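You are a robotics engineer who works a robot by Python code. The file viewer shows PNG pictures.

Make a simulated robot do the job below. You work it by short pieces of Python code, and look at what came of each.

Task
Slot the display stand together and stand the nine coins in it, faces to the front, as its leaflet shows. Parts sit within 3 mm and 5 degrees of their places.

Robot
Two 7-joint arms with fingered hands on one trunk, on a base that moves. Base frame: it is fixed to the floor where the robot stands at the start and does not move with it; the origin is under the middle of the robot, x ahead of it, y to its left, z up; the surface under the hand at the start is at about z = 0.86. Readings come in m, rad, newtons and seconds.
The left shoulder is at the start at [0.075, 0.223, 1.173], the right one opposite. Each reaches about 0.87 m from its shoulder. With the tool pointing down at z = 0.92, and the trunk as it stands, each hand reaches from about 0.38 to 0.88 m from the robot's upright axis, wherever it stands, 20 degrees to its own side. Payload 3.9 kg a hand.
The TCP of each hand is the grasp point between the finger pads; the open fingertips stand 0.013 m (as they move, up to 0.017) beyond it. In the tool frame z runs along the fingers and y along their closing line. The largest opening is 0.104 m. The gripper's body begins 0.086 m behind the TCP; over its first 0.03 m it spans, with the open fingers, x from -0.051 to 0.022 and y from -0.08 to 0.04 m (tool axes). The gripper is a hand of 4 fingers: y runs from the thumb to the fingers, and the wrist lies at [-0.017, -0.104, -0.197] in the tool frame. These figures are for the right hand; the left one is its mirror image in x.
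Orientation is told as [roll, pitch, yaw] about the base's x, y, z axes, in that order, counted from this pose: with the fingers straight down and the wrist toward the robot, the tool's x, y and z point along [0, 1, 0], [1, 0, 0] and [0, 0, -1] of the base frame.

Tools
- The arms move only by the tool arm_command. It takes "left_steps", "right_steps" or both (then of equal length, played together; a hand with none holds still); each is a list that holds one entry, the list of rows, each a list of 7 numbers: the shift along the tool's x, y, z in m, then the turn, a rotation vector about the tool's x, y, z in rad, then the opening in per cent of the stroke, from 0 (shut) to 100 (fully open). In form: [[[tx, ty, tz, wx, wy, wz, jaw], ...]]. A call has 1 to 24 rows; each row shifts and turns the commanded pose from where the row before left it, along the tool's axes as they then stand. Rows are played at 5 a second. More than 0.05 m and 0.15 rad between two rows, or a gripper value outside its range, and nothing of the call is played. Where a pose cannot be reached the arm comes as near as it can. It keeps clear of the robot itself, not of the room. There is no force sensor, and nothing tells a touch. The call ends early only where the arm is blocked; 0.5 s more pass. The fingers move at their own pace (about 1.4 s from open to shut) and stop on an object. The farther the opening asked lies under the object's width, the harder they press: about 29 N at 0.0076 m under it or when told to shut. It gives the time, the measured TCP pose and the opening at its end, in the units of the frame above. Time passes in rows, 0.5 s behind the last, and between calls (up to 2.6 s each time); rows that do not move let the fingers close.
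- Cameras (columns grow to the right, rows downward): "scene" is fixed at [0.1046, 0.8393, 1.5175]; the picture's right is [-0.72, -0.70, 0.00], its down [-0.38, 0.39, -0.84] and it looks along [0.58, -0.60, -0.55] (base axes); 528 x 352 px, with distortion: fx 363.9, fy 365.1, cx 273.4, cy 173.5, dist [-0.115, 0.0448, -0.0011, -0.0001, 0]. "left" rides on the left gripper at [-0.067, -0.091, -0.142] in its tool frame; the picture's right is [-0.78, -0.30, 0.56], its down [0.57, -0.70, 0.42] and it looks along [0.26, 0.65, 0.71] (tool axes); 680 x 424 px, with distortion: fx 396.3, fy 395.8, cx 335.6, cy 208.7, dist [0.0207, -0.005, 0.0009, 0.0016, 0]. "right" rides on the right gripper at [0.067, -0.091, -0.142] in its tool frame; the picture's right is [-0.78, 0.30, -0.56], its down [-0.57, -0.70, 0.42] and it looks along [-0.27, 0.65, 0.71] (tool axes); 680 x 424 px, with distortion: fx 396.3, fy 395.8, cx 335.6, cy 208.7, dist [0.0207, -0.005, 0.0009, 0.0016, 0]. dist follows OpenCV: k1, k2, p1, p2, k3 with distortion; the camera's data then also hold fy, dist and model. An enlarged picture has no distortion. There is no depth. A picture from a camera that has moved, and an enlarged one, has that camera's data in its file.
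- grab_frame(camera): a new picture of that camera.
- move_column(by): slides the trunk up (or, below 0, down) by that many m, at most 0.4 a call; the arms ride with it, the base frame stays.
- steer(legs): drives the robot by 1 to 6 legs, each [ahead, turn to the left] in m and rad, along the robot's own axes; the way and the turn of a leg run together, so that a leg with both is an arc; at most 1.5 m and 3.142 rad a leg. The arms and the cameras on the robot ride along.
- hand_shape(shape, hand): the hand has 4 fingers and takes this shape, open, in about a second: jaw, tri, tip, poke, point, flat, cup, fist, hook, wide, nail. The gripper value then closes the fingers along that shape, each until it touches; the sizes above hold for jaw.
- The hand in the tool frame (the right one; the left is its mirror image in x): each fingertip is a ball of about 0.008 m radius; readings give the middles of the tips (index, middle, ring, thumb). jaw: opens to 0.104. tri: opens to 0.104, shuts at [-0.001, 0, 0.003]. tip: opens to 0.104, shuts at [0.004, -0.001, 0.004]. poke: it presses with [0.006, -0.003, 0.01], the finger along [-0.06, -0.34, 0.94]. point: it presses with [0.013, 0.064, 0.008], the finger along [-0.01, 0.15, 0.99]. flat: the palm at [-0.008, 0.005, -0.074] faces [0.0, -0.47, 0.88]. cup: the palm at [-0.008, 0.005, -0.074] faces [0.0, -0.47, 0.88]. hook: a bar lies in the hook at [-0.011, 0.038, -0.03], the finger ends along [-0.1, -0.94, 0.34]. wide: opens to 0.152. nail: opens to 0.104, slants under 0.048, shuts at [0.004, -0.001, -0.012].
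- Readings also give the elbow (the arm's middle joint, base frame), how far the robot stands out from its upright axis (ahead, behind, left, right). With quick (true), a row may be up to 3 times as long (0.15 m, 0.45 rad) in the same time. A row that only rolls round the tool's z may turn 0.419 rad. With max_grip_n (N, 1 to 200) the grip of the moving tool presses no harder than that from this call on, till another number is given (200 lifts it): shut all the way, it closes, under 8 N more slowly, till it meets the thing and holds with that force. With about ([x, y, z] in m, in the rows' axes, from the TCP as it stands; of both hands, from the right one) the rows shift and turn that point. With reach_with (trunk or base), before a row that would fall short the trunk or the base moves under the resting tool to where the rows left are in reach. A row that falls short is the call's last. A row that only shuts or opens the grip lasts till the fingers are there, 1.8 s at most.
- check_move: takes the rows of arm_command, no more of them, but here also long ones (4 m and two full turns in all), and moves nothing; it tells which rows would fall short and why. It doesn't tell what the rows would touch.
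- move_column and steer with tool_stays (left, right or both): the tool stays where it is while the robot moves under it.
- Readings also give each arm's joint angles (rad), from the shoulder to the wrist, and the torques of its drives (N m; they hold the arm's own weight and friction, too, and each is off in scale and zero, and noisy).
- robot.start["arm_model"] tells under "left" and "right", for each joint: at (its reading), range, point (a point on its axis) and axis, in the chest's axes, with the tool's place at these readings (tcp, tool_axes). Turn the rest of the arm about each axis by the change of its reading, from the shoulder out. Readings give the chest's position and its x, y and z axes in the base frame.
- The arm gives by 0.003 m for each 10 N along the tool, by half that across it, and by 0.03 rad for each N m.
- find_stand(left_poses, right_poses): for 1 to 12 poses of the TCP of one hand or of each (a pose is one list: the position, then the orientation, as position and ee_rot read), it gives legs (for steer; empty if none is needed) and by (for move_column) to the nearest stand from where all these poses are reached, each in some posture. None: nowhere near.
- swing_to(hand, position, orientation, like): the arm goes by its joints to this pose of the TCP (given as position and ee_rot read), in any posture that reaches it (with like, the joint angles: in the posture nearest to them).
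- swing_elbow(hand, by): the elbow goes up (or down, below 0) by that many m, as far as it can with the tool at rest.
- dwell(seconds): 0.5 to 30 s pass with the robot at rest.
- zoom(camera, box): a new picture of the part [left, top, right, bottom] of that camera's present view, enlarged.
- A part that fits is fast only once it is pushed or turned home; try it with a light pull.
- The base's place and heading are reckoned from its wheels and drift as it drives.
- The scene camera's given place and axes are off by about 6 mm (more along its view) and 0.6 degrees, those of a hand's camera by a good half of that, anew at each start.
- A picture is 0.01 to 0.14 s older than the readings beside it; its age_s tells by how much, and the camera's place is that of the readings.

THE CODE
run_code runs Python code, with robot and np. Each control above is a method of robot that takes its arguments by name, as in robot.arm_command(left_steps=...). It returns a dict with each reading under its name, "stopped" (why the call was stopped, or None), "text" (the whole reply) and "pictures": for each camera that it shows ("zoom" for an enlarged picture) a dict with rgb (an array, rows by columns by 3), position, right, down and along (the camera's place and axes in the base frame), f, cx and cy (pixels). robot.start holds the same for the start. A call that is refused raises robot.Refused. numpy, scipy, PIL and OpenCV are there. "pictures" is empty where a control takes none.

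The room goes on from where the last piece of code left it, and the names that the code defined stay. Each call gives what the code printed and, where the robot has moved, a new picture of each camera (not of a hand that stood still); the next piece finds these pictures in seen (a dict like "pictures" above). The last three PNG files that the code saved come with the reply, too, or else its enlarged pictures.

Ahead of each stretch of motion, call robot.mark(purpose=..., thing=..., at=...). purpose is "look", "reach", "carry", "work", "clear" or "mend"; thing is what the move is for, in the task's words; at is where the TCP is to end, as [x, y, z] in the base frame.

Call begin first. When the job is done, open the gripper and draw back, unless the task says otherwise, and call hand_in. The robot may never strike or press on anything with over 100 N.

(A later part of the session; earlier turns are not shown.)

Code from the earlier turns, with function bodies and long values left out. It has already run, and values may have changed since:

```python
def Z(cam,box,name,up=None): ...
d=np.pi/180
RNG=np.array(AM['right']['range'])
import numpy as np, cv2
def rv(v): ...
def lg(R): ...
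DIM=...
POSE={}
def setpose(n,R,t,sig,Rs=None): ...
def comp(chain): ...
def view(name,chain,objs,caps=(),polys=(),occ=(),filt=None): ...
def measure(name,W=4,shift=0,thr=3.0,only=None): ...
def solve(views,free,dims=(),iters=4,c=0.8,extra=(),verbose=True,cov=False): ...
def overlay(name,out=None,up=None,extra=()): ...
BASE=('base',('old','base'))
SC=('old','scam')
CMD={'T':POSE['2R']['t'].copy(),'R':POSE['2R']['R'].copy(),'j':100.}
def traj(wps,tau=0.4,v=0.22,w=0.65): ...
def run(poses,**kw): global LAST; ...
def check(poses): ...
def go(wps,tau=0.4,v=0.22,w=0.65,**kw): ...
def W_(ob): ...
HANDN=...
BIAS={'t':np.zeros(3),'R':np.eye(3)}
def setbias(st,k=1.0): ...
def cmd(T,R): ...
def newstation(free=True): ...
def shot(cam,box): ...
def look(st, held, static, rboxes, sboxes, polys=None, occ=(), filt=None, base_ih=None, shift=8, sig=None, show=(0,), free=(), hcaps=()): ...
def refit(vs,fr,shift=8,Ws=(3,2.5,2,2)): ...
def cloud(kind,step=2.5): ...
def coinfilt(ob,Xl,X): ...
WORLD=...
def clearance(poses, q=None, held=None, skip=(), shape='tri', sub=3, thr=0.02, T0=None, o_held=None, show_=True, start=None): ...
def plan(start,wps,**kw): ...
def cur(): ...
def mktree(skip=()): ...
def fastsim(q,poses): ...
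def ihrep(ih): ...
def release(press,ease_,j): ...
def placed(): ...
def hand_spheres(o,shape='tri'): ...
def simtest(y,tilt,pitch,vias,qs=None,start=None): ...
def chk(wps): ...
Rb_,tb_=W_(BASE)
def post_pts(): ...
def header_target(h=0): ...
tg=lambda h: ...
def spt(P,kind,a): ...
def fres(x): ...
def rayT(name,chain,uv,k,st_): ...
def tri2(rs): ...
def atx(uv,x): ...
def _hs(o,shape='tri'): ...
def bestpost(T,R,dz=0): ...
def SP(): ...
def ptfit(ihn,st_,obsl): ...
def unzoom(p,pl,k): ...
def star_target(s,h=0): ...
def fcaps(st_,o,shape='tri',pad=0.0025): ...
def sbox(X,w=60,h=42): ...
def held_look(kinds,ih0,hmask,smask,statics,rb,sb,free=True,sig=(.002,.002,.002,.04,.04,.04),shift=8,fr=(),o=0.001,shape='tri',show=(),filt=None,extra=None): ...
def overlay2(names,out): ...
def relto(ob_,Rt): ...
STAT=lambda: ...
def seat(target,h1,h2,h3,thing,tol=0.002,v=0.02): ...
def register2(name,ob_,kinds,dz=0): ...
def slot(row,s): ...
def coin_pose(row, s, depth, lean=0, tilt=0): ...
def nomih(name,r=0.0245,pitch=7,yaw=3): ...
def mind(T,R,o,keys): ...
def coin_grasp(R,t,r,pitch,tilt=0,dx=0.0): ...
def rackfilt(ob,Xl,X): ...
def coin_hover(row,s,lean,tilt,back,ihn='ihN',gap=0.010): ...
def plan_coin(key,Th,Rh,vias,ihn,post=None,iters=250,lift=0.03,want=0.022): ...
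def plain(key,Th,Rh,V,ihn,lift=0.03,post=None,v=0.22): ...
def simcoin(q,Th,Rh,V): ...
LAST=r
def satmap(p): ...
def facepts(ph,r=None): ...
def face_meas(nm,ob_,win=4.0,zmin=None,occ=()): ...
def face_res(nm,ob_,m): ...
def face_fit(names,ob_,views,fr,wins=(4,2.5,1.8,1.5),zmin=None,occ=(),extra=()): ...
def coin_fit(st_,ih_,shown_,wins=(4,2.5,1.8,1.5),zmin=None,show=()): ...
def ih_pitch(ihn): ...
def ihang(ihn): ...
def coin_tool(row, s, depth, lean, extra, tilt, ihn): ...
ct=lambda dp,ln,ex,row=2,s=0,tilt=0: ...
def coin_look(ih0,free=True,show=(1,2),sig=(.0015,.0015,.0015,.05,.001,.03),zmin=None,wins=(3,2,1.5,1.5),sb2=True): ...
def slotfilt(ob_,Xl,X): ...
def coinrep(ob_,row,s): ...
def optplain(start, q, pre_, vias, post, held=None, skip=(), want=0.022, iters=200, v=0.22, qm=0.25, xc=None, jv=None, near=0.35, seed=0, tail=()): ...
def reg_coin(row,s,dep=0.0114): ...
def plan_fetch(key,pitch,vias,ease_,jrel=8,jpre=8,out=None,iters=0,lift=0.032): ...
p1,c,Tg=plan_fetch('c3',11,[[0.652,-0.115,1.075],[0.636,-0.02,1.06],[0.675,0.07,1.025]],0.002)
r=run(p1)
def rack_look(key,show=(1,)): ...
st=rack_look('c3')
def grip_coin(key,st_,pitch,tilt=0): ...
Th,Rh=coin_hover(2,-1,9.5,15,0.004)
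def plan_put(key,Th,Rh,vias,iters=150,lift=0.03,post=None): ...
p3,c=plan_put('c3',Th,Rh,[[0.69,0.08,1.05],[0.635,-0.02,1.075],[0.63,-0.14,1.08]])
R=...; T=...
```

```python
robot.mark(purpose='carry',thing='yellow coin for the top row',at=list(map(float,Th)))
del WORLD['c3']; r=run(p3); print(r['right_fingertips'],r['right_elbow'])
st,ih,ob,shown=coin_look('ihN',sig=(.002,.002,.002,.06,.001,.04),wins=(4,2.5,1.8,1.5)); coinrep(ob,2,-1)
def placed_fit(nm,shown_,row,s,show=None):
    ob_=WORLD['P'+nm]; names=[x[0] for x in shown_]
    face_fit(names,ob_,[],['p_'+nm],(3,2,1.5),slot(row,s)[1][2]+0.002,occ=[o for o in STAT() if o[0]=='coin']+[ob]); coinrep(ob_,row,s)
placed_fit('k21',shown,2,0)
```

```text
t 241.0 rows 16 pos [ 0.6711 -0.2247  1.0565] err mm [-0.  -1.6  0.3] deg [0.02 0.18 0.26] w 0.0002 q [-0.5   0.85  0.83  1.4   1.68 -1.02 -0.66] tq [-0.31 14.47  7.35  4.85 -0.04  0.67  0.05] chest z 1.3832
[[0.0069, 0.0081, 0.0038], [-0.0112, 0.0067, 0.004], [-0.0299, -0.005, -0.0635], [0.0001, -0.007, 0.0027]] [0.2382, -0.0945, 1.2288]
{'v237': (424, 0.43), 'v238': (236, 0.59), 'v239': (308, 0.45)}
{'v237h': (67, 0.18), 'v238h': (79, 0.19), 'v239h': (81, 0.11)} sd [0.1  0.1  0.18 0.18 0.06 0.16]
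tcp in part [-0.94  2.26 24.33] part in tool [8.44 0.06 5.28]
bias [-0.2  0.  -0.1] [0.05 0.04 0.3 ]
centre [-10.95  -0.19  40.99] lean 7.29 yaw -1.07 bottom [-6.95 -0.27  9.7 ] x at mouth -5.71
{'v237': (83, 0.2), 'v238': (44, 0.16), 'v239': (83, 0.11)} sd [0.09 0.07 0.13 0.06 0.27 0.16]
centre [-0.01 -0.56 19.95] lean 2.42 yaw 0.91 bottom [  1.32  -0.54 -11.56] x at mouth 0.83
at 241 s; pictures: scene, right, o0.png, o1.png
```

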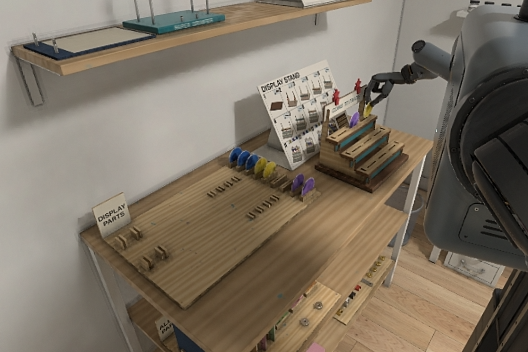

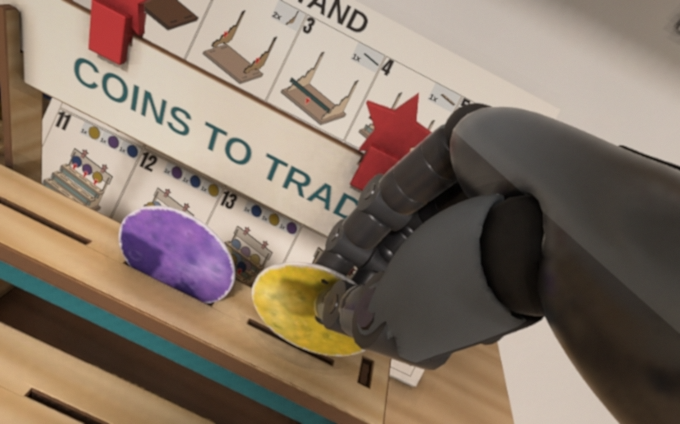

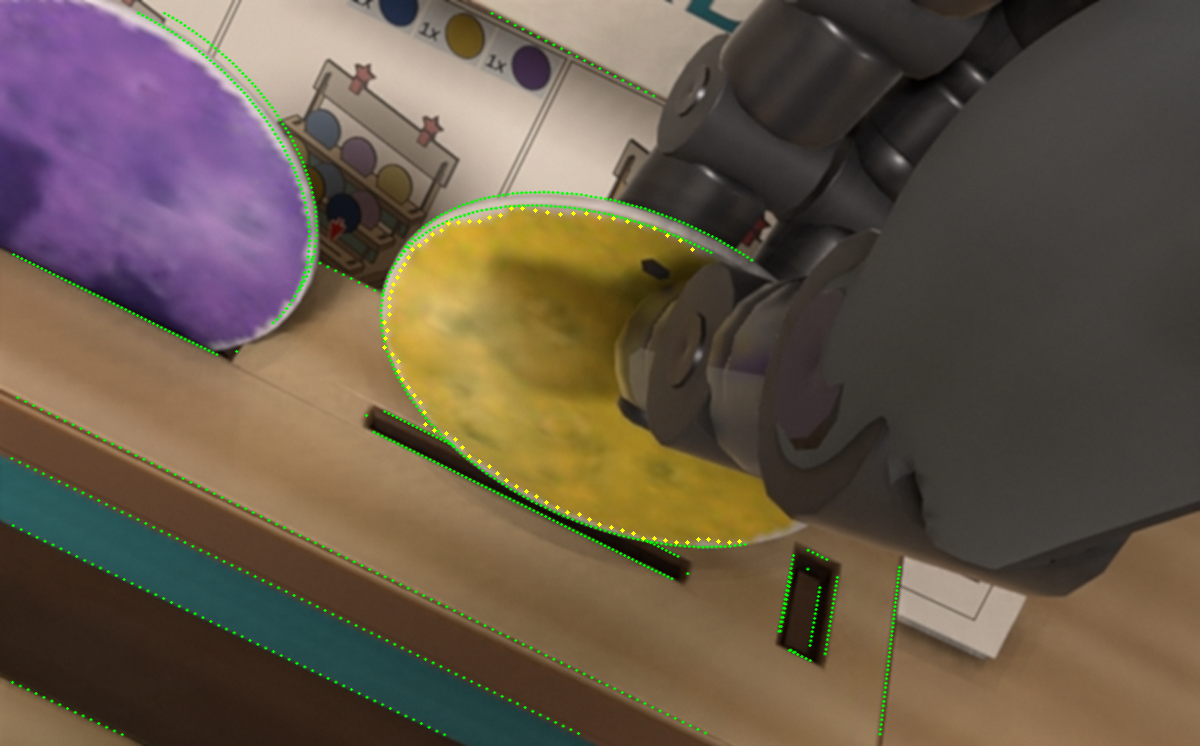

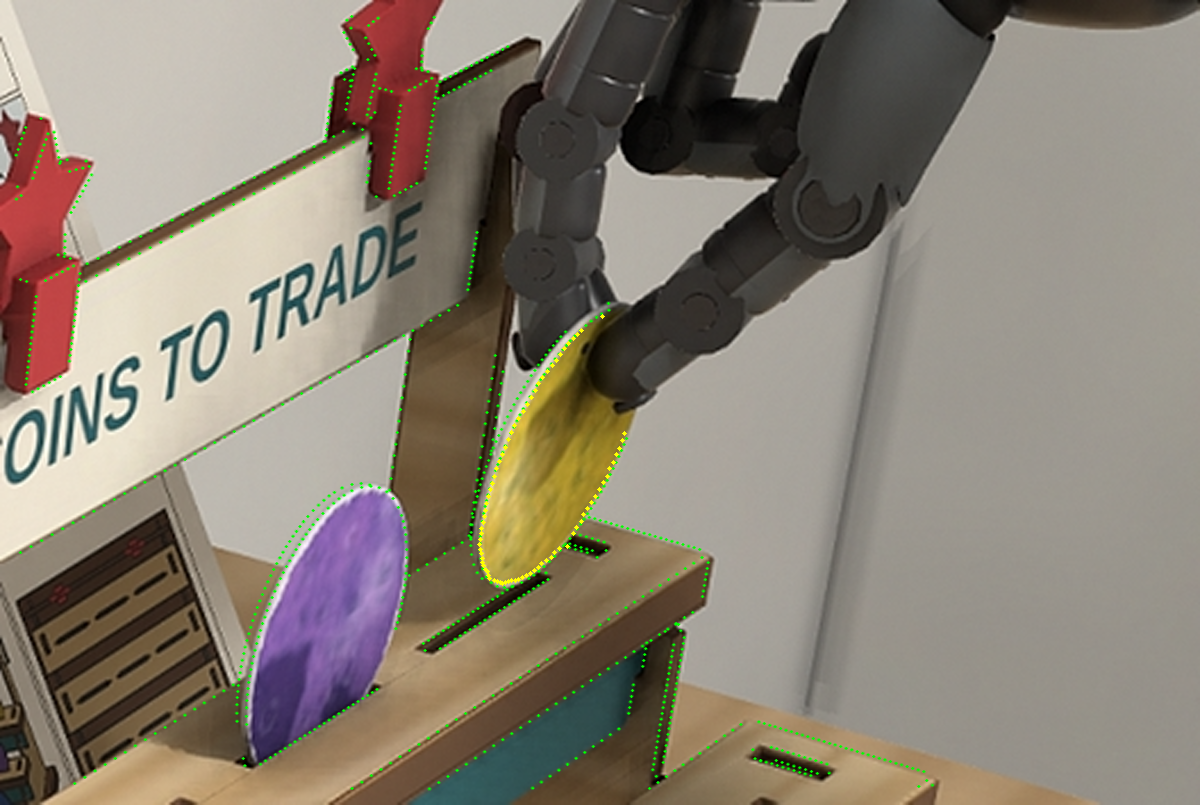

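```python
def coin_state(ob_,row,s):
    Rs_,ts_=slot(row,s); R,t=W_(ob_); c=Rs_.T@(t-ts_)*1000; n=Rs_.T@R[:,0]; dn=-(np.array([0,0,1.])-n*n[2]); dn/=np.linalg.norm(dn)
    return c,np.degrees(np.arcsin(n[2])),c+dn*DIM['coin']['D']/2
def put_top(s,tilt,thing):
    global st,ih,ob,shown
    setbias(st); ihF=ih; p0=ihang(ih)[0]; ln0=16.2-p0; exT=24.0-p0
    ct=lambda dp,ln,ex:cmd(*coin_tool(2,s,dp,ln,ex,tilt,ihF))
    robot.mark(purpose='work',thing=thing,at=list(map(float,ct(0.013,0.5,exT)[0])))
    r=go([(*ct(-0.0035,ln0,0),0,0.02),(*ct(0.0027,ln0,0),0,0.012)],tau=0.2,w=0.15)
    zm=slot(2,s)[1][2]+0.002
    st,ih,ob,shown=coin_look(ihF,zmin=zm,show=(1,2)); coinrep(ob,2,s); c,ln,b=coin_state(ob,2,s)
    if b[2]>-1.7 or abs(b[0])>1.6: print('NOT IN'); return
    setbias(st); ihF=ih; p0=ihang(ih)[0]; exT=24.0-p0
    r=go([(*ct(0.004,min(6,ln0-2),exT*0.4),0,0.02),(*ct(0.0065,3.2,exT*0.72),0,0.02),(*ct(0.0095,1.0,exT*0.95),0,0.015),(*ct(0.0128,0.5,exT),0,0.012)],tau=0.2,w=0.25)
    Rq=rv([exT*d,0,0]); c0=np.array([0,0,0.0035]); setpose('ihX',Rq@POSE[ihF]['R'],c0+Rq@(POSE[ihF]['t']-c0),[.001]*3+[.03]*3)
    st,ih,ob,shown=coin_look('ihX',free=False,zmin=zm); coinrep(ob,2,s)
    print(mind(POSE[st]['t'],POSE[st]['R'],0.0,['Phdr','Pst1f','Pst2f']))
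put_top(-1,15,'yellow coin for the top row')
```

```text
t 242.6 rows 6 pos [ 0.6778 -0.223   1.0442] err mm [-0.2 -0.6  0.4] deg [0.06 0.29 0.11] w 0.0002 q [-0.45  0.85  0.8   1.35  1.68 -1.02 -0.71] tq [ 1.3  14.59  6.78  3.99  0.08  0.47  0.07] chest z 1.3832
{'v241': (394, 0.43), 'v242': (220, 0.72), 'v243': (343, 0.6)}
{'v241h': (43, 0.23), 'v242h': (54, 0.19), 'v243h': (55, 0.21)} sd [0.11 0.11 0.23 0.25 0.06 0.18]
tcp in part [-0.85  2.23 24.28] part in tool [8.36 0.06 5.29]
bias [ 0.2 -0.2 -1.2] [0.01 0.28 0.28]
centre [-3.71 -0.2  27.49] lean 7.59 yaw -0.05 bottom [ 0.45 -0.2  -3.78] x at mouth -0.05
t 244.3 rows 7 pos [ 0.6833 -0.221   1.0353] err mm [-0.3  0.9  0.3] deg [ 0.18  0.16 -0.05] w 0.0002 q [-0.42  0.74  0.86  1.36  1.73 -0.95 -0.8 ] tq [ 0.08 14.27  6.92  4.83  0.28  0.51  0.02] chest z 1.3832
{'v245': (336, 0.6), 'v246': (211, 0.57), 'v247': (356, 0.63)}
{'v245h': (41, 0.19), 'v246h': (45, 0.18), 'v247h': (47, 0.19)} sd [0.1  0.11 0.24 0.41 0.06 0.25]
tcp in part [-0.9   1.7  23.89] part in tool [22.04 -0.49  5.68]
bias [-0.4  0.1  0.2] [0.21 0.21 0.09]
centre [-0.72  0.93 20.48] lean 2.35 yaw -1.04 bottom [  0.57   0.91 -11.03] x at mouth 0.12
{'Phdr': (np.float64(5.1), 'middle'), 'Pst1f': (np.float64(14.1), 'middle'), 'Pst2f': (np.float64(131.6), 'index')}
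at 244 s; pictures: scene, right, o0.png, o1.png
```

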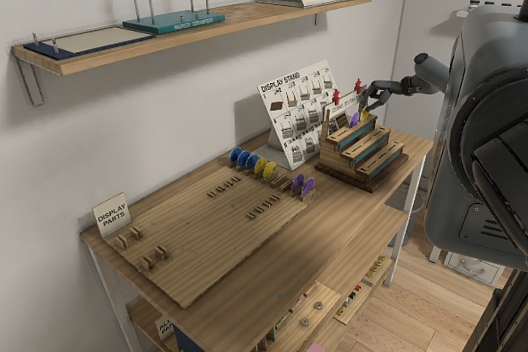

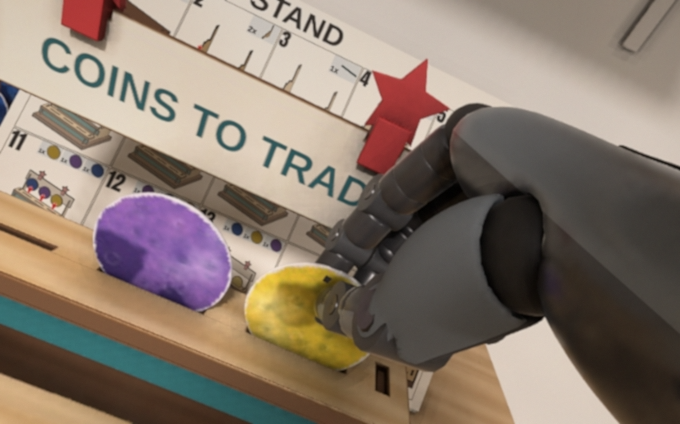

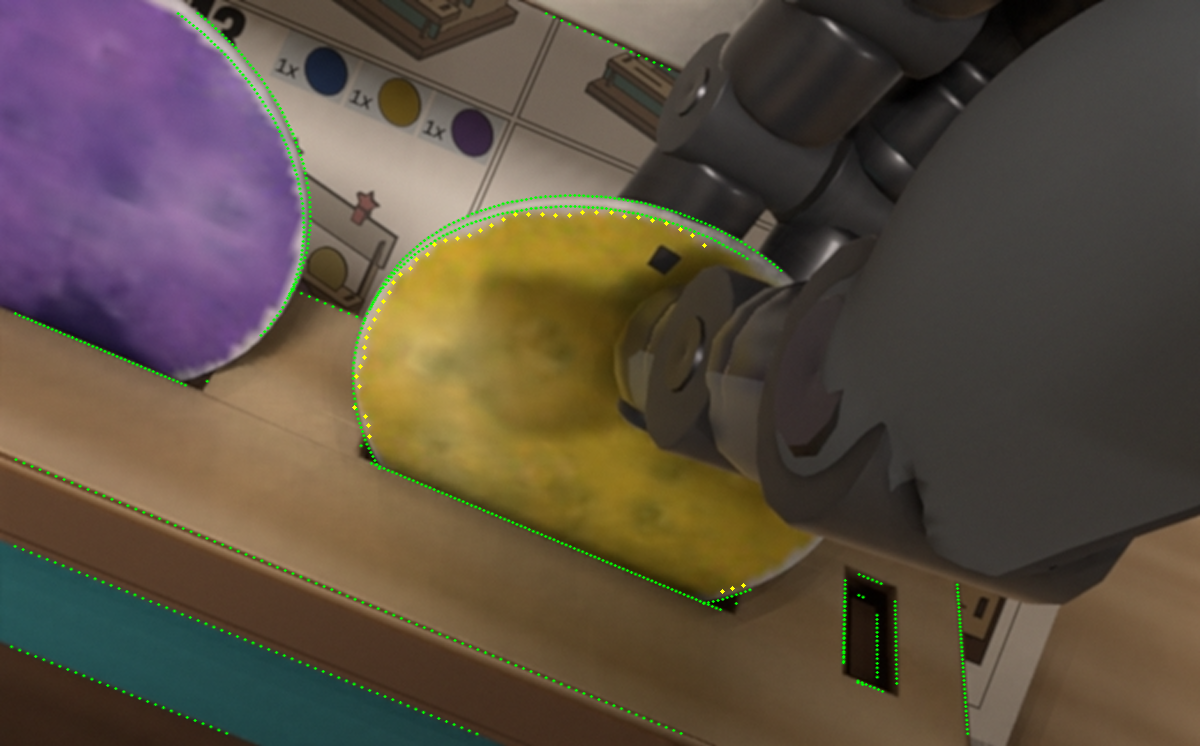

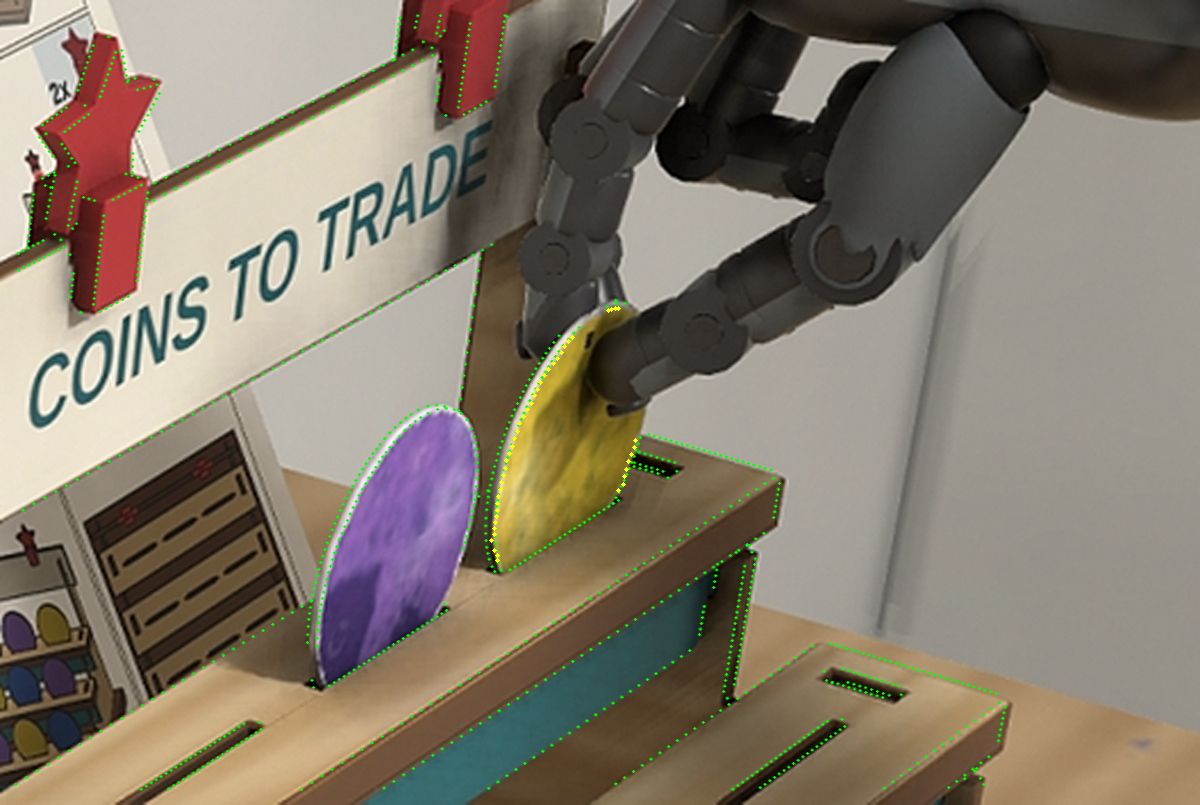

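```python
print(BASE,POSE[BASE[1][-1]]['sig']); import copy
bn=BASE[1][-1]; svB=copy.deepcopy(POSE[bn]); svS=copy.deepcopy(POSE[st]); Rb0,tb0=W_(BASE)
cp=fcaps(st,0.001); S_=[o for o in STAT() if o[0]!='coin']; occ_=[o for o in STAT() if o[0]=='coin']+[ob]
nn=[]
for b in ([305,110,420,200],[310,120,370,185],[355,125,420,195],[310,75,380,135]):
    n=shot('scene',b); view(n,SC,S_,caps=cp,occ=occ_); nn.append(n)
for n in nn: measure(n,W=2.5)
solve(nn,[st],iters=1)
POSE[st]=copy.deepcopy(svS)
setpose(bn,POSE[bn]['R'],POSE[bn]['t'],[.003,.003,.0001,.0003,.0003,.01])
hv=[x[0] for x in shown[:2]]
refit(nn+hv,[st,bn],0,(2.5,2,2)); Rb1,tb1=W_(BASE); print('stand moved',np.round((tb1-tb0)*1000,2),np.round(np.degrees(lg(Rb1@Rb0.T)),3),'st',np.round((POSE[st]['t']-svS['t'])*1000,2))
overlay(nn[0],'o0'); overlay(nn[2],'o1')
```

```text
('base', ('old', 'base')) [0.02   0.02   0.01   0.0001 0.0001 0.03  ]
{'v248': (575, 0.41), 'v249': (581, 0.44), 'v250': (538, 0.42), 'v251': (349, 0.46)}
{'v248': (573, 0.38), 'v249': (579, 0.44), 'v250': (540, 0.4), 'v251': (349, 0.43), 'v245': (336, 0.58), 'v246': (212, 0.58)}
stand moved [-0.01  0.11 -0.03] [ 0.01  -0.007 -0.091] st [-0.09 -0.02 -0.04]
at 244 s; pictures: o0.png, o1.png
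```

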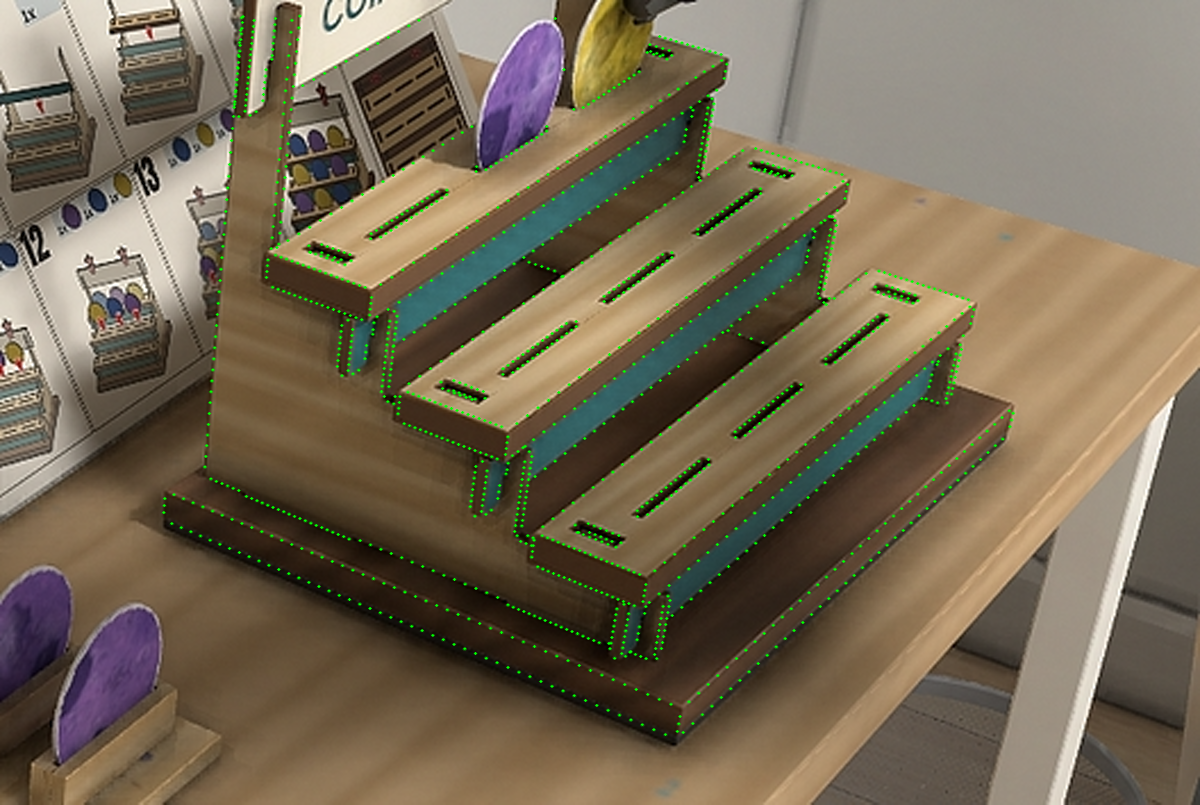

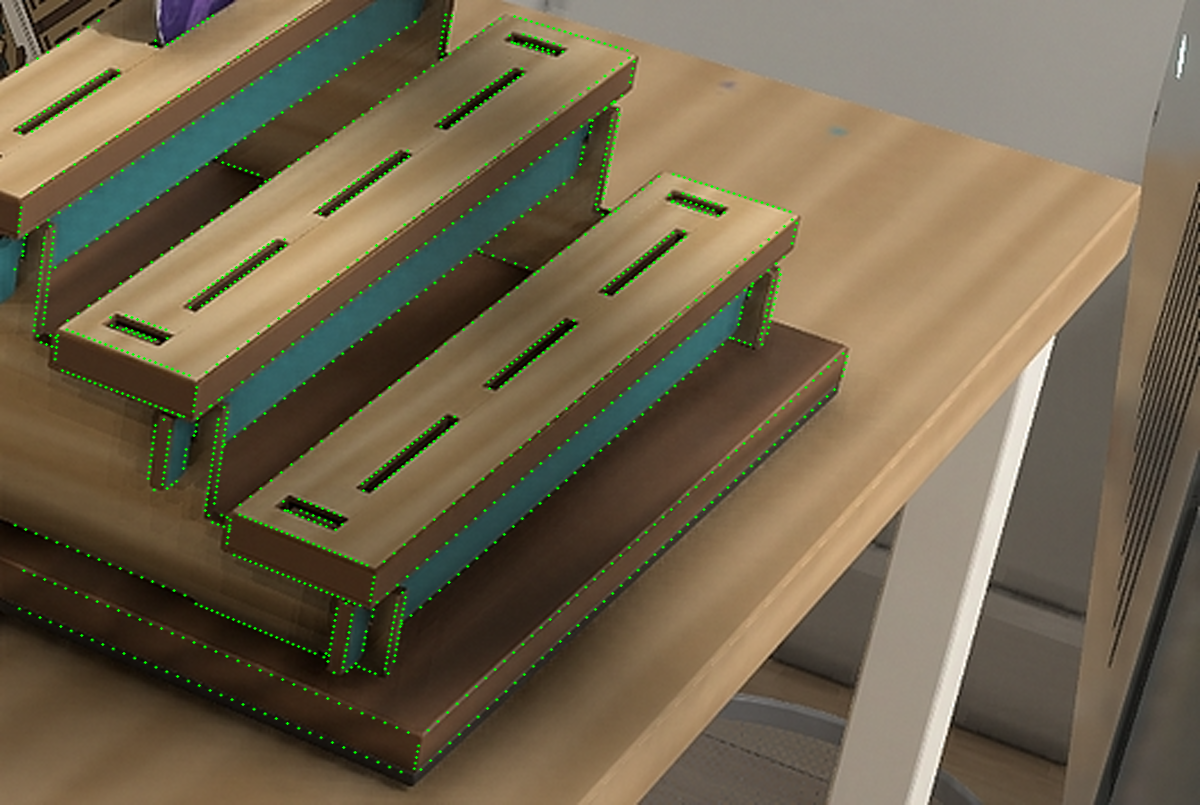

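```python
POSE[bn]=svB; POSE[st]=svS
nm=reg_coin(2,-1); BIAS['t']*=0;BIAS['R']=np.eye(3)
def plan_fetch(key,pitch,tilt,vias,ease_,jrel=8,jpre=8,out=None,iters=0,lift=0.032):
    R_,t_=W_(WORLD[key]); Tg,Rg=coin_grasp(R_,t_,0.025,pitch,tilt)
    s0=(CMD['T']+[0,0,ease_],CMD['R'].copy(),jrel)
    pre=out or [(s0[0]+Rb_@[-0.001,0,lift],s0[1],jrel,0.07)]
    post=[(Tg+[0,-0.008,0.052],Rg,jpre),(Tg+[0,0,0.026],Rg,jpre,0.1)]
    w=optplain(s0,LAST['right_joint angles'],pre,vias,post,iters=iters)
    p1=plan(s0,w,v=0.22); s1=clearance(p1,start=s0,thr=0.009,sub=6); clearance(p1[3:-2],q=s1[2][0],start=p1[2],thr=0.025,sub=6); p2=plan(p1[-1],[(Tg,Rg,jpre,0.06)]); clearance(p2,q=s1[-1][0],start=p1[-1],thr=0.008); c=check(p1+p2); print(c)
    return p1,c,Tg
p1,c,Tg=plan_fetch('c6',12,15,[[0.652,-0.19,1.078],[0.632,-0.03,1.07],[0.67,0.07,1.04],[0.79,0.135,1.0]],0.0015)
```

```text
cost 4.32 [[0.652, -0.19, 1.078], [0.632, -0.03, 1.07], [0.67, 0.07, 1.04], [0.79, 0.135, 1.0]]
 rows 18 close: {'index-Pk20': (np.float64(0.6), 0), 'middle-Pk20': (np.float64(2.1), 1), 'thumb-Pk20': (np.float64(3.0), 0), 'middle-Phdr': (np.float64(3.0), 0), 'middle-Pst1f': (np.float64(8.6), 2)}
 margins [0.4  0.83 1.67 0.28 1.14 1.06 2.21] end q [ 0.15  0.45  0.08  1.42  0.55 -0.72  0.18] elbow [0.37 0.06 1.13]
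 rows 13 close: {'middle-Pst1f': (np.float64(8.8), 0), 'middle-Pk20': (np.float64(14.0), 0), 'thumb-Pk20': (np.float64(14.8), 0), 'index-Pst1f': (np.float64(16.7), 0), 'middle-Pst1': (np.float64(17.1), 0), 'middle-Phdr': (np.float64(18.0), 6), 'ring-Phdr': (np.float64(18.5), 7), 'index-Pk20': (np.float64(18.8), 0), 'middle-sL': (np.float64(21.1), 6), 'palm-Phdr': (np.float64(23.6), 8), 'ring-sL': (np.float64(24.5), 6)}
 margins [0.4  0.83 1.67 0.28 1.17 1.09 2.36] end q [ 0.13  0.47  0.1   1.48  0.55 -0.77  0.2 ] elbow [0.37 0.05 1.13]
 rows 5 close: {'thumb-c6': (np.float64(2.3), 4), 'index-c6': (np.float64(3.1), 3), 'middle-c7': (np.float64(3.5), 4), 'thumb-c5': (np.float64(3.9), 4), 'middle-c6': (np.float64(4.1), 3)}
 margins [1.31 0.84 2.48 1.1  2.3  1.29 2.82] end q [ 0.17  0.44  0.07  1.34  0.56 -0.66  0.15] elbow [0.38 0.07 1.13]
every row is in reach
at 244 s; pictures: scene
```

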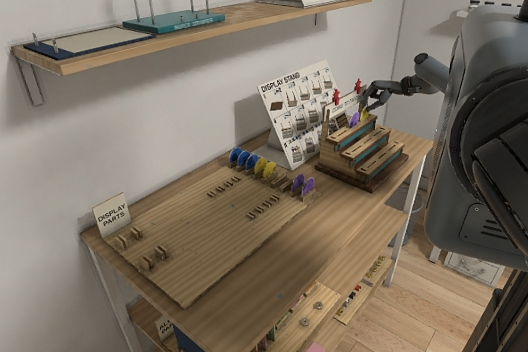

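```python
robot.mark(purpose='clear',thing='yellow coin for the top row',at=list(map(float,CMD['T']+[0,0,0.032])))
r=release(0.001,0.0015,8)
robot.mark(purpose='reach',thing='blue coin for the top row',at=list(map(float,Tg)))
r=run(p1); print(r['right_elbow'])
st=rack_look('c6')
p=Z('scene',[310,72,410,172],'o1',2.2)
```

```text
t 246.2 rows 4 pos [ 0.6832 -0.2222  1.0377] err mm [-0.4 -0.3  1.2] deg [ 0.18  0.16 -0.05] w 0.0067 q [-0.43  0.74  0.86  1.36  1.72 -0.94 -0.8 ] tq [ 0.9  14.79  6.81  5.24  0.25  0.5   0.09] chest z 1.3832
t 250.4 rows 18 pos [0.8583 0.1621 0.9525] err mm [-0.7  1.6  0.4] deg [ 0.1   0.06 -0.01] w 0.0097 q [ 0.15  0.47  0.06  1.42  0.55 -0.71  0.21] tq [11.16  9.05  4.39  6.98 -0.74  0.97  0.05] chest z 1.3831
[0.3724, 0.0603, 1.1349]
{'v252': (100, 0.58), 'v253': (135, 0.66)}
tcp in coin [-1.1 -2.1 50.8] bias [-1.2  2.4  0.1]
at 250 s; pictures: scene, right, o0.png, o1.png
```

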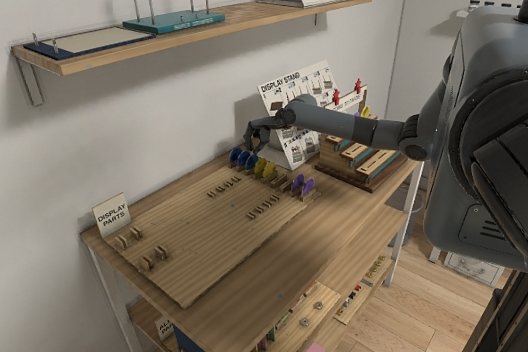

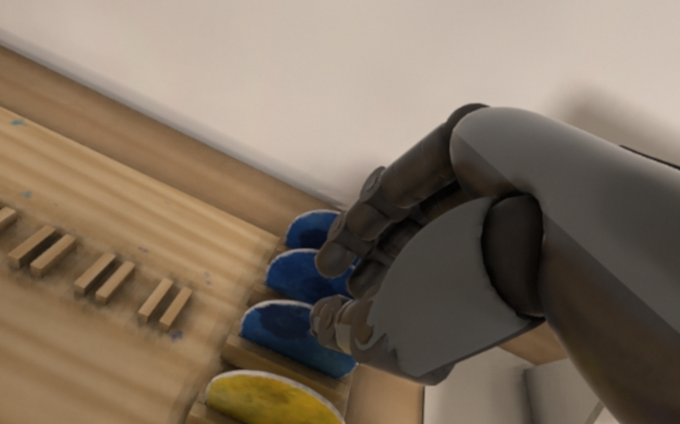

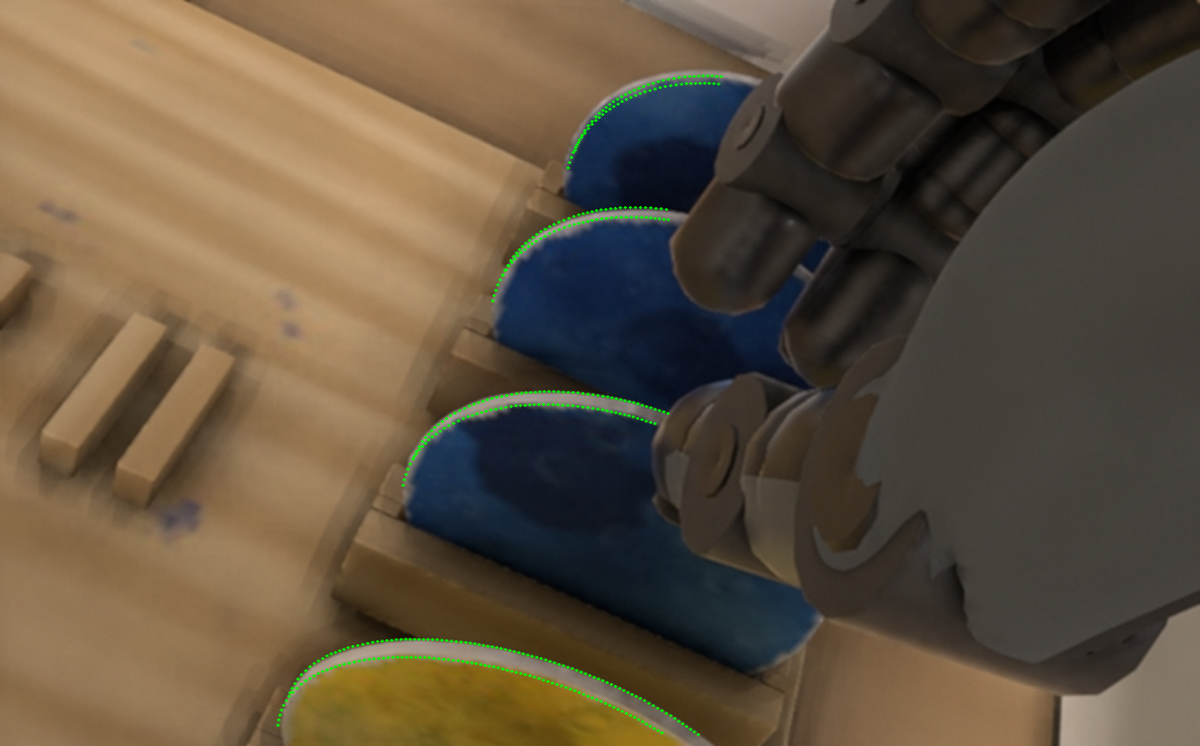

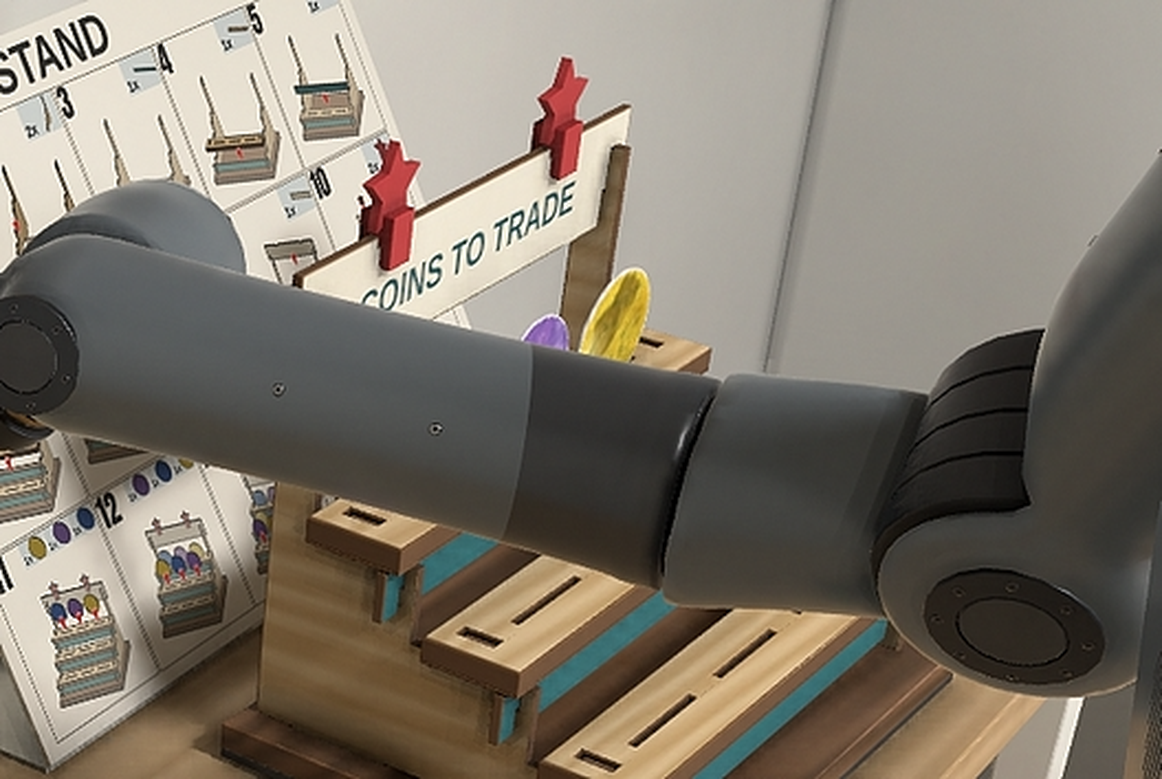

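```python
Rt_,tt_=comp(('old','tray')); R7,t7=W_(WORLD['c7']); setpose('c8',Rt_.T@R7,Rt_.T@(t7+[0.0369,0.0035,0]-tt_),POSE['c8']['sig'])
grip_coin('c6',st,12,15)
nomih('ihN',0.0244,7.5,4.2)
Th,Rh=coin_hover(2,1,8.7,15,0.003)
p3,c=plan_put('c6',Th,Rh,[[0.78,0.13,1.035],[0.66,0.06,1.06],[0.635,-0.02,1.075]])
for dp,ln,ex in [(-0.003,8.7,0),(0.0025,8.7,0),(0.004,6,6.5),(0.0065,3.2,12),(0.0095,1,15.5),(0.013,0.5,16.5)]:
    T,R=coin_tool(2,1,dp,ln,ex,15,'ihN'); print(dp,mind(T,R,0.008 if dp>0.012 else 0,['Phdr','Pst2','Pst2f','sL','Pk21']))
for h in (0.01,0.02,0.032): print(h,mind(T+Rb_@[-0.001,0,h],R,0.008,['Phdr','Pst2','Pst2f','sL','Pk21']))
```

```text
rows 5 close: {'thumb-c6': (np.float64(1.8), 4), 'index-c6': (np.float64(3.5), 3), 'middle-c7': (np.float64(3.6), 4), 'middle-c6': (np.float64(4.4), 3), 'thumb-c5': (np.float64(4.5), 4)}
 margins [1.3  0.86 2.5  1.1  2.29 1.3  2.8 ] end q [ 0.16  0.46  0.05  1.33  0.58 -0.64  0.17] elbow [0.38 0.06 1.13]
t 252.9 rows 6 pos [0.8586 0.1595 0.9266] err mm [-1.   0.9  0.6] deg [ 0.18  0.1  -0.03] w 0.0 q [ 0.16  0.46  0.04  1.34  0.57 -0.65  0.17] tq [11.66  8.24  3.89  6.52 -0.82  1.    0.03] chest z 1.3831
[[0.0076, 0.0067, 0.0039], [-0.0113, 0.0061, 0.0046], [-0.0304, -0.0073, -0.0592], [0.0002, -0.0073, 0.0012]]
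cost 2.98 [[0.8, 0.087, 1.062], [0.669, 0.042, 1.115], [0.636, -0.048, 1.063]]
 rows 16 close: {'HELD-rack': (np.float64(0.4), 0), 'middle-c7': (np.float64(6.5), 0), 'middle-Pst2f': (np.float64(7.6), 15), 'thumb-c5': (np.float64(7.8), 0), 'HELD-Psh3': (np.float64(10.1), 15), 'index-c7': (np.float64(14.4), 0), 'HELD-Pk21': (np.float64(15.9), 15), 'middle-Pst2': (np.float64(17.9), 15), 'index-Pst2f': (np.float64(18.5), 15), 'HELD-c5': (np.float64(19.7), 4)}
 margins [0.5  0.86 1.86 0.24 1.58 1.02 2.74] end q [-0.59  0.57  0.7   1.98  1.29 -0.89 -0.26] elbow [ 0.18 -0.05  1.18]
every row is in reach [ 0.6641 -0.0752  1.0562] [[0.86, 0.159, 0.929], [0.857, 0.156, 0.954], [0.831, 0.124, 1.007], [0.788, 0.086, 1.063], [0.718, 0.059, 1.095], [0.662, 0.019, 1.101], [0.645, -0.045, 1.072], [0.662, -0.073, 1.059]]
-0.003 {'Phdr': (np.float64(4.9), 'middle'), 'Pst2': (np.float64(9.6), 'middle'), 'Pst2f': (np.float64(4.8), 'middle'), 'sL': (np.float64(40.0), 'index'), 'Pk21': (np.float64(30.6), 'middle')}
0.0025 {'Phdr': (np.float64(4.1), 'middle'), 'Pst2': (np.float64(11.7), 'middle'), 'Pst2f': (np.float64(4.3), 'middle'), 'sL': (np.float64(39.6), 'index'), 'Pk21': (np.float64(28.1), 'middle')}
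0.004 {'Phdr': (np.float64(4.8), 'middle'), 'Pst2': (np.float64(13.1), 'middle'), 'Pst2f': (np.float64(5.7), 'middle'), 'sL': (np.float64(39.3), 'index'), 'Pk21': (np.float64(27.1), 'ring')}
0.0065 {'Phdr': (np.float64(4.7), 'middle'), 'Pst2': (np.float64(14.4), 'middle'), 'Pst2f': (np.float64(6.4), 'middle'), 'sL': (np.float64(38.7), 'index'), 'Pk21': (np.float64(24.5), 'ring')}
0.0095 {'Phdr': (np.float64(4.1), 'middle'), 'Pst2': (np.float64(15.6), 'middle'), 'Pst2f': (np.float64(6.9), 'middle'), 'sL': (np.float64(37.9), 'index'), 'Pk21': (np.float64(21.5), 'ring')}
0.013 {'Phdr': (np.float64(2.4), 'middle'), 'Pst2': (np.float64(16.0), 'middle'), 'Pst2f': (np.float64(7.0), 'middle'), 'sL': (np.float64(36.3), 'index'), 'Pk21': (np.float64(18.5), 'ring')}
0.01 {'Phdr': (np.float64(3.2), 'middle'), 'Pst2': (np.float64(10.8), 'middle'), 'Pst2f': (np.float64(5.4), 'middle'), 'sL': (np.float64(36.7), 'index'), 'Pk21': (np.float64(27.3), 'ring')}
0.02 {'Phdr': (np.float64(3.1), 'middle'), 'Pst2': (np.float64(6.9), 'middle'), 'Pst2f': (np.float64(4.2), 'middle'), 'sL': (np.float64(36.7), 'index'), 'Pk21': (np.float64(35.1), 'middle')}
0.032 {'Phdr': (np.float64(4.7), 'middle'), 'Pst2': (np.float64(6.5), 'middle'), 'Pst2f': (np.float64(3.0), 'middle'), 'sL': (np.float64(36.7), 'index'), 'Pk21': (np.float64(42.7), 'middle')}
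at 253 s; pictures: scene, right
```

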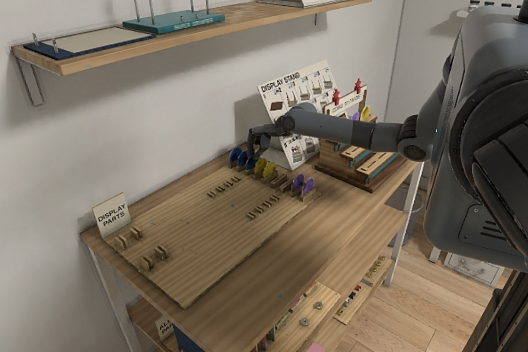

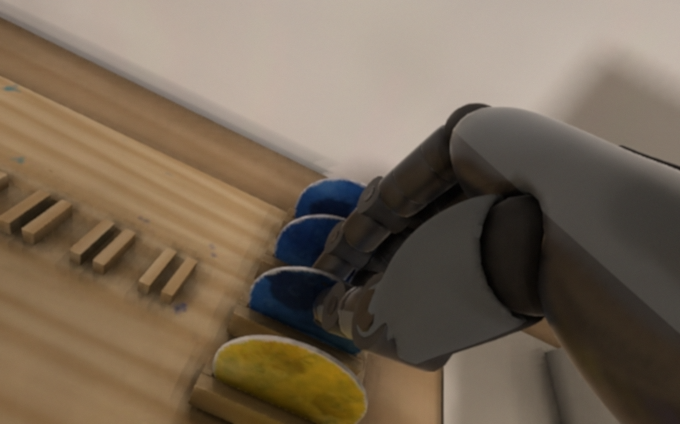

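```python
Th,Rh=coin_hover(2,1,8.7,18,0.003)
p3,c=plan_put('c6',Th,Rh,[[0.79,0.115,1.04],[0.665,0.06,1.075],[0.636,-0.03,1.075]],iters=0)
```

```text
cost 3.99 [[0.79, 0.115, 1.04], [0.665, 0.06, 1.075], [0.636, -0.03, 1.075]]
 rows 15 close: {'HELD-rack': (np.float64(0.4), 0), 'middle-c7': (np.float64(6.5), 0), 'thumb-c5': (np.float64(7.8), 0), 'middle-Phdr': (np.float64(8.7), 14), 'middle-Pst2f': (np.float64(9.6), 14), 'HELD-Psh3': (np.float64(10.1), 14), 'HELD-c5': (np.float64(11.3), 4), 'index-c7': (np.float64(14.4), 0), 'HELD-Pk21': (np.float64(16.2), 14), 'ring-Phdr': (np.float64(18.2), 9), 'index-Pst2f': (np.float64(18.4), 14), 'middle-Pst2': (np.float64(19.3), 14)}
 margins [0.47 0.86 1.85 0.26 1.47 1.1  2.72] end q [-0.61  0.61  0.7   1.94  1.39 -0.87 -0.28] elbow [ 0.18 -0.06  1.19]
every row is in reach [ 0.6642 -0.0764  1.056 ] [[0.86, 0.159, 0.929], [0.856, 0.156, 0.954], [0.817, 0.132, 1.007], [0.756, 0.1, 1.049], [0.684, 0.065, 1.069], [0.646, -0.002, 1.075], [0.653, -0.065, 1.067], [0.664, -0.076, 1.056]]
at 253 s; pictures: scene
```

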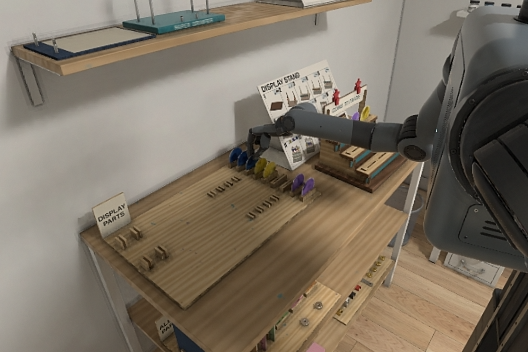

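```python
p3,c=plan_put('c6',Th,Rh,[[0.832,0.135,1.022],[0.675,0.065,1.075],[0.636,-0.03,1.075]],iters=0)
```

```text
cost 3.91 [[0.832, 0.135, 1.022], [0.675, 0.065, 1.075], [0.636, -0.03, 1.075]]
 rows 15 close: {'HELD-rack': (np.float64(0.4), 0), 'middle-c7': (np.float64(6.5), 0), 'thumb-c5': (np.float64(7.8), 0), 'middle-Phdr': (np.float64(8.7), 14), 'middle-Pst2f': (np.float64(9.6), 14), 'HELD-Psh3': (np.float64(10.1), 14), 'index-c7': (np.float64(14.4), 0), 'ring-Phdr': (np.float64(15.2), 9), 'HELD-Pk21': (np.float64(16.2), 14), 'index-Pst2f': (np.float64(18.4), 14), 'middle-Pst2': (np.float64(19.3), 14)}
 margins [0.47 0.86 1.85 0.27 1.48 1.1  2.72] end q [-0.6   0.61  0.7   1.94  1.39 -0.88 -0.28] elbow [ 0.18 -0.06  1.19]
every row is in reach [ 0.6642 -0.0764  1.056 ] [[0.86, 0.159, 0.929], [0.857, 0.157, 0.956], [0.828, 0.135, 1.014], [0.76, 0.103, 1.046], [0.689, 0.067, 1.07], [0.649, -0.002, 1.075], [0.653, -0.065, 1.068], [0.664, -0.076, 1.056]]
at 253 s; pictures: scene
```

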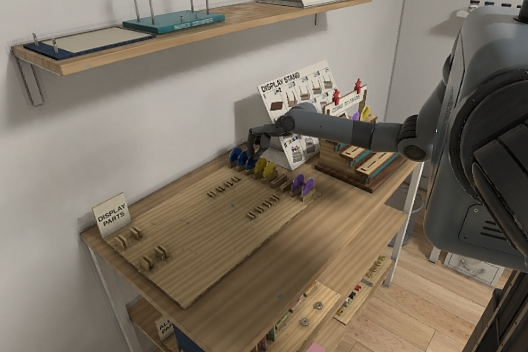

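```python
p3,c=plan_put('c6',Th,Rh,[[0.832,0.135,1.022],[0.662,0.072,1.073],[0.634,-0.03,1.075]],iters=0); assert 'every row' in c
robot.mark(purpose='carry',thing='blue coin for the top row',at=list(map(float,Th)))
del WORLD['c6']; r=run(p3); print(r['right_fingertips'],r['right_elbow'])
st,ih,ob,shown=coin_look('ihN',sig=(.002,.002,.002,.06,.001,.04),wins=(4,2.5,1.8,1.5)); coinrep(ob,2,1)
```

```text
cost 3.0 [[0.832, 0.135, 1.022], [0.662, 0.072, 1.073], [0.634, -0.03, 1.075]]
 rows 15 close: {'HELD-rack': (np.float64(0.4), 0), 'middle-c7': (np.float64(6.5), 0), 'thumb-c5': (np.float64(7.8), 0), 'middle-Phdr': (np.float64(8.7), 14), 'middle-Pst2f': (np.float64(9.6), 14), 'HELD-Psh3': (np.float64(10.1), 14), 'index-c7': (np.float64(14.4), 0), 'HELD-Pk21': (np.float64(16.2), 14), 'index-Pst2f': (np.float64(18.4), 14), 'middle-Pst2': (np.float64(19.3), 14)}
 margins [0.46 0.86 1.86 0.24 1.47 1.1  2.72] end q [-0.61  0.62  0.7   1.94  1.39 -0.87 -0.28] elbow [ 0.18 -0.06  1.2 ]
every row is in reach [ 0.6642 -0.0764  1.056 ] [[0.86, 0.159, 0.929], [0.857, 0.156, 0.957], [0.825, 0.134, 1.016], [0.752, 0.105, 1.046], [0.678, 0.073, 1.068], [0.643, 0.002, 1.074], [0.653, -0.064, 1.068], [0.664, -0.076, 1.056]]
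t 256.4 rows 15 pos [ 0.664  -0.0776  1.0569] err mm [-0.2 -1.2  0.9] deg [-0.04  0.28  0.22] w 0.0 q [-0.6   0.6   0.7   1.94  1.38 -0.89 -0.28] tq [-0.49 10.02  6.77  4.4  -0.44  0.88  0.08] chest z 1.3815
[[0.0076, 0.0067, 0.0039], [-0.0113, 0.0045, 0.004], [-0.0299, -0.0047, -0.0638], [0.0002, -0.0073, 0.0012]] [0.1842, -0.0561, 1.1908]
{'v255': (298, 0.45), 'v256': (282, 0.73), 'v257': (434, 0.53)}
{'v255h': (79, 0.16), 'v256h': (80, 0.17), 'v257h': (86, 0.12)} sd [0.1  0.1  0.2  0.16 0.06 0.15]
tcp in part [ 0.08  2.29 25.33] part in tool [ 7.42 -0.01  3.96]
bias [-0.8  0.9 -0.2] [-0.01  0.25  0.2 ]
centre [-10.06   1.01  39.91] lean 8.60 yaw 0.41 bottom [-5.34  1.04  8.72] x at mouth -4.02
at 256 s; pictures: scene, right, o0.png, o1.png
```

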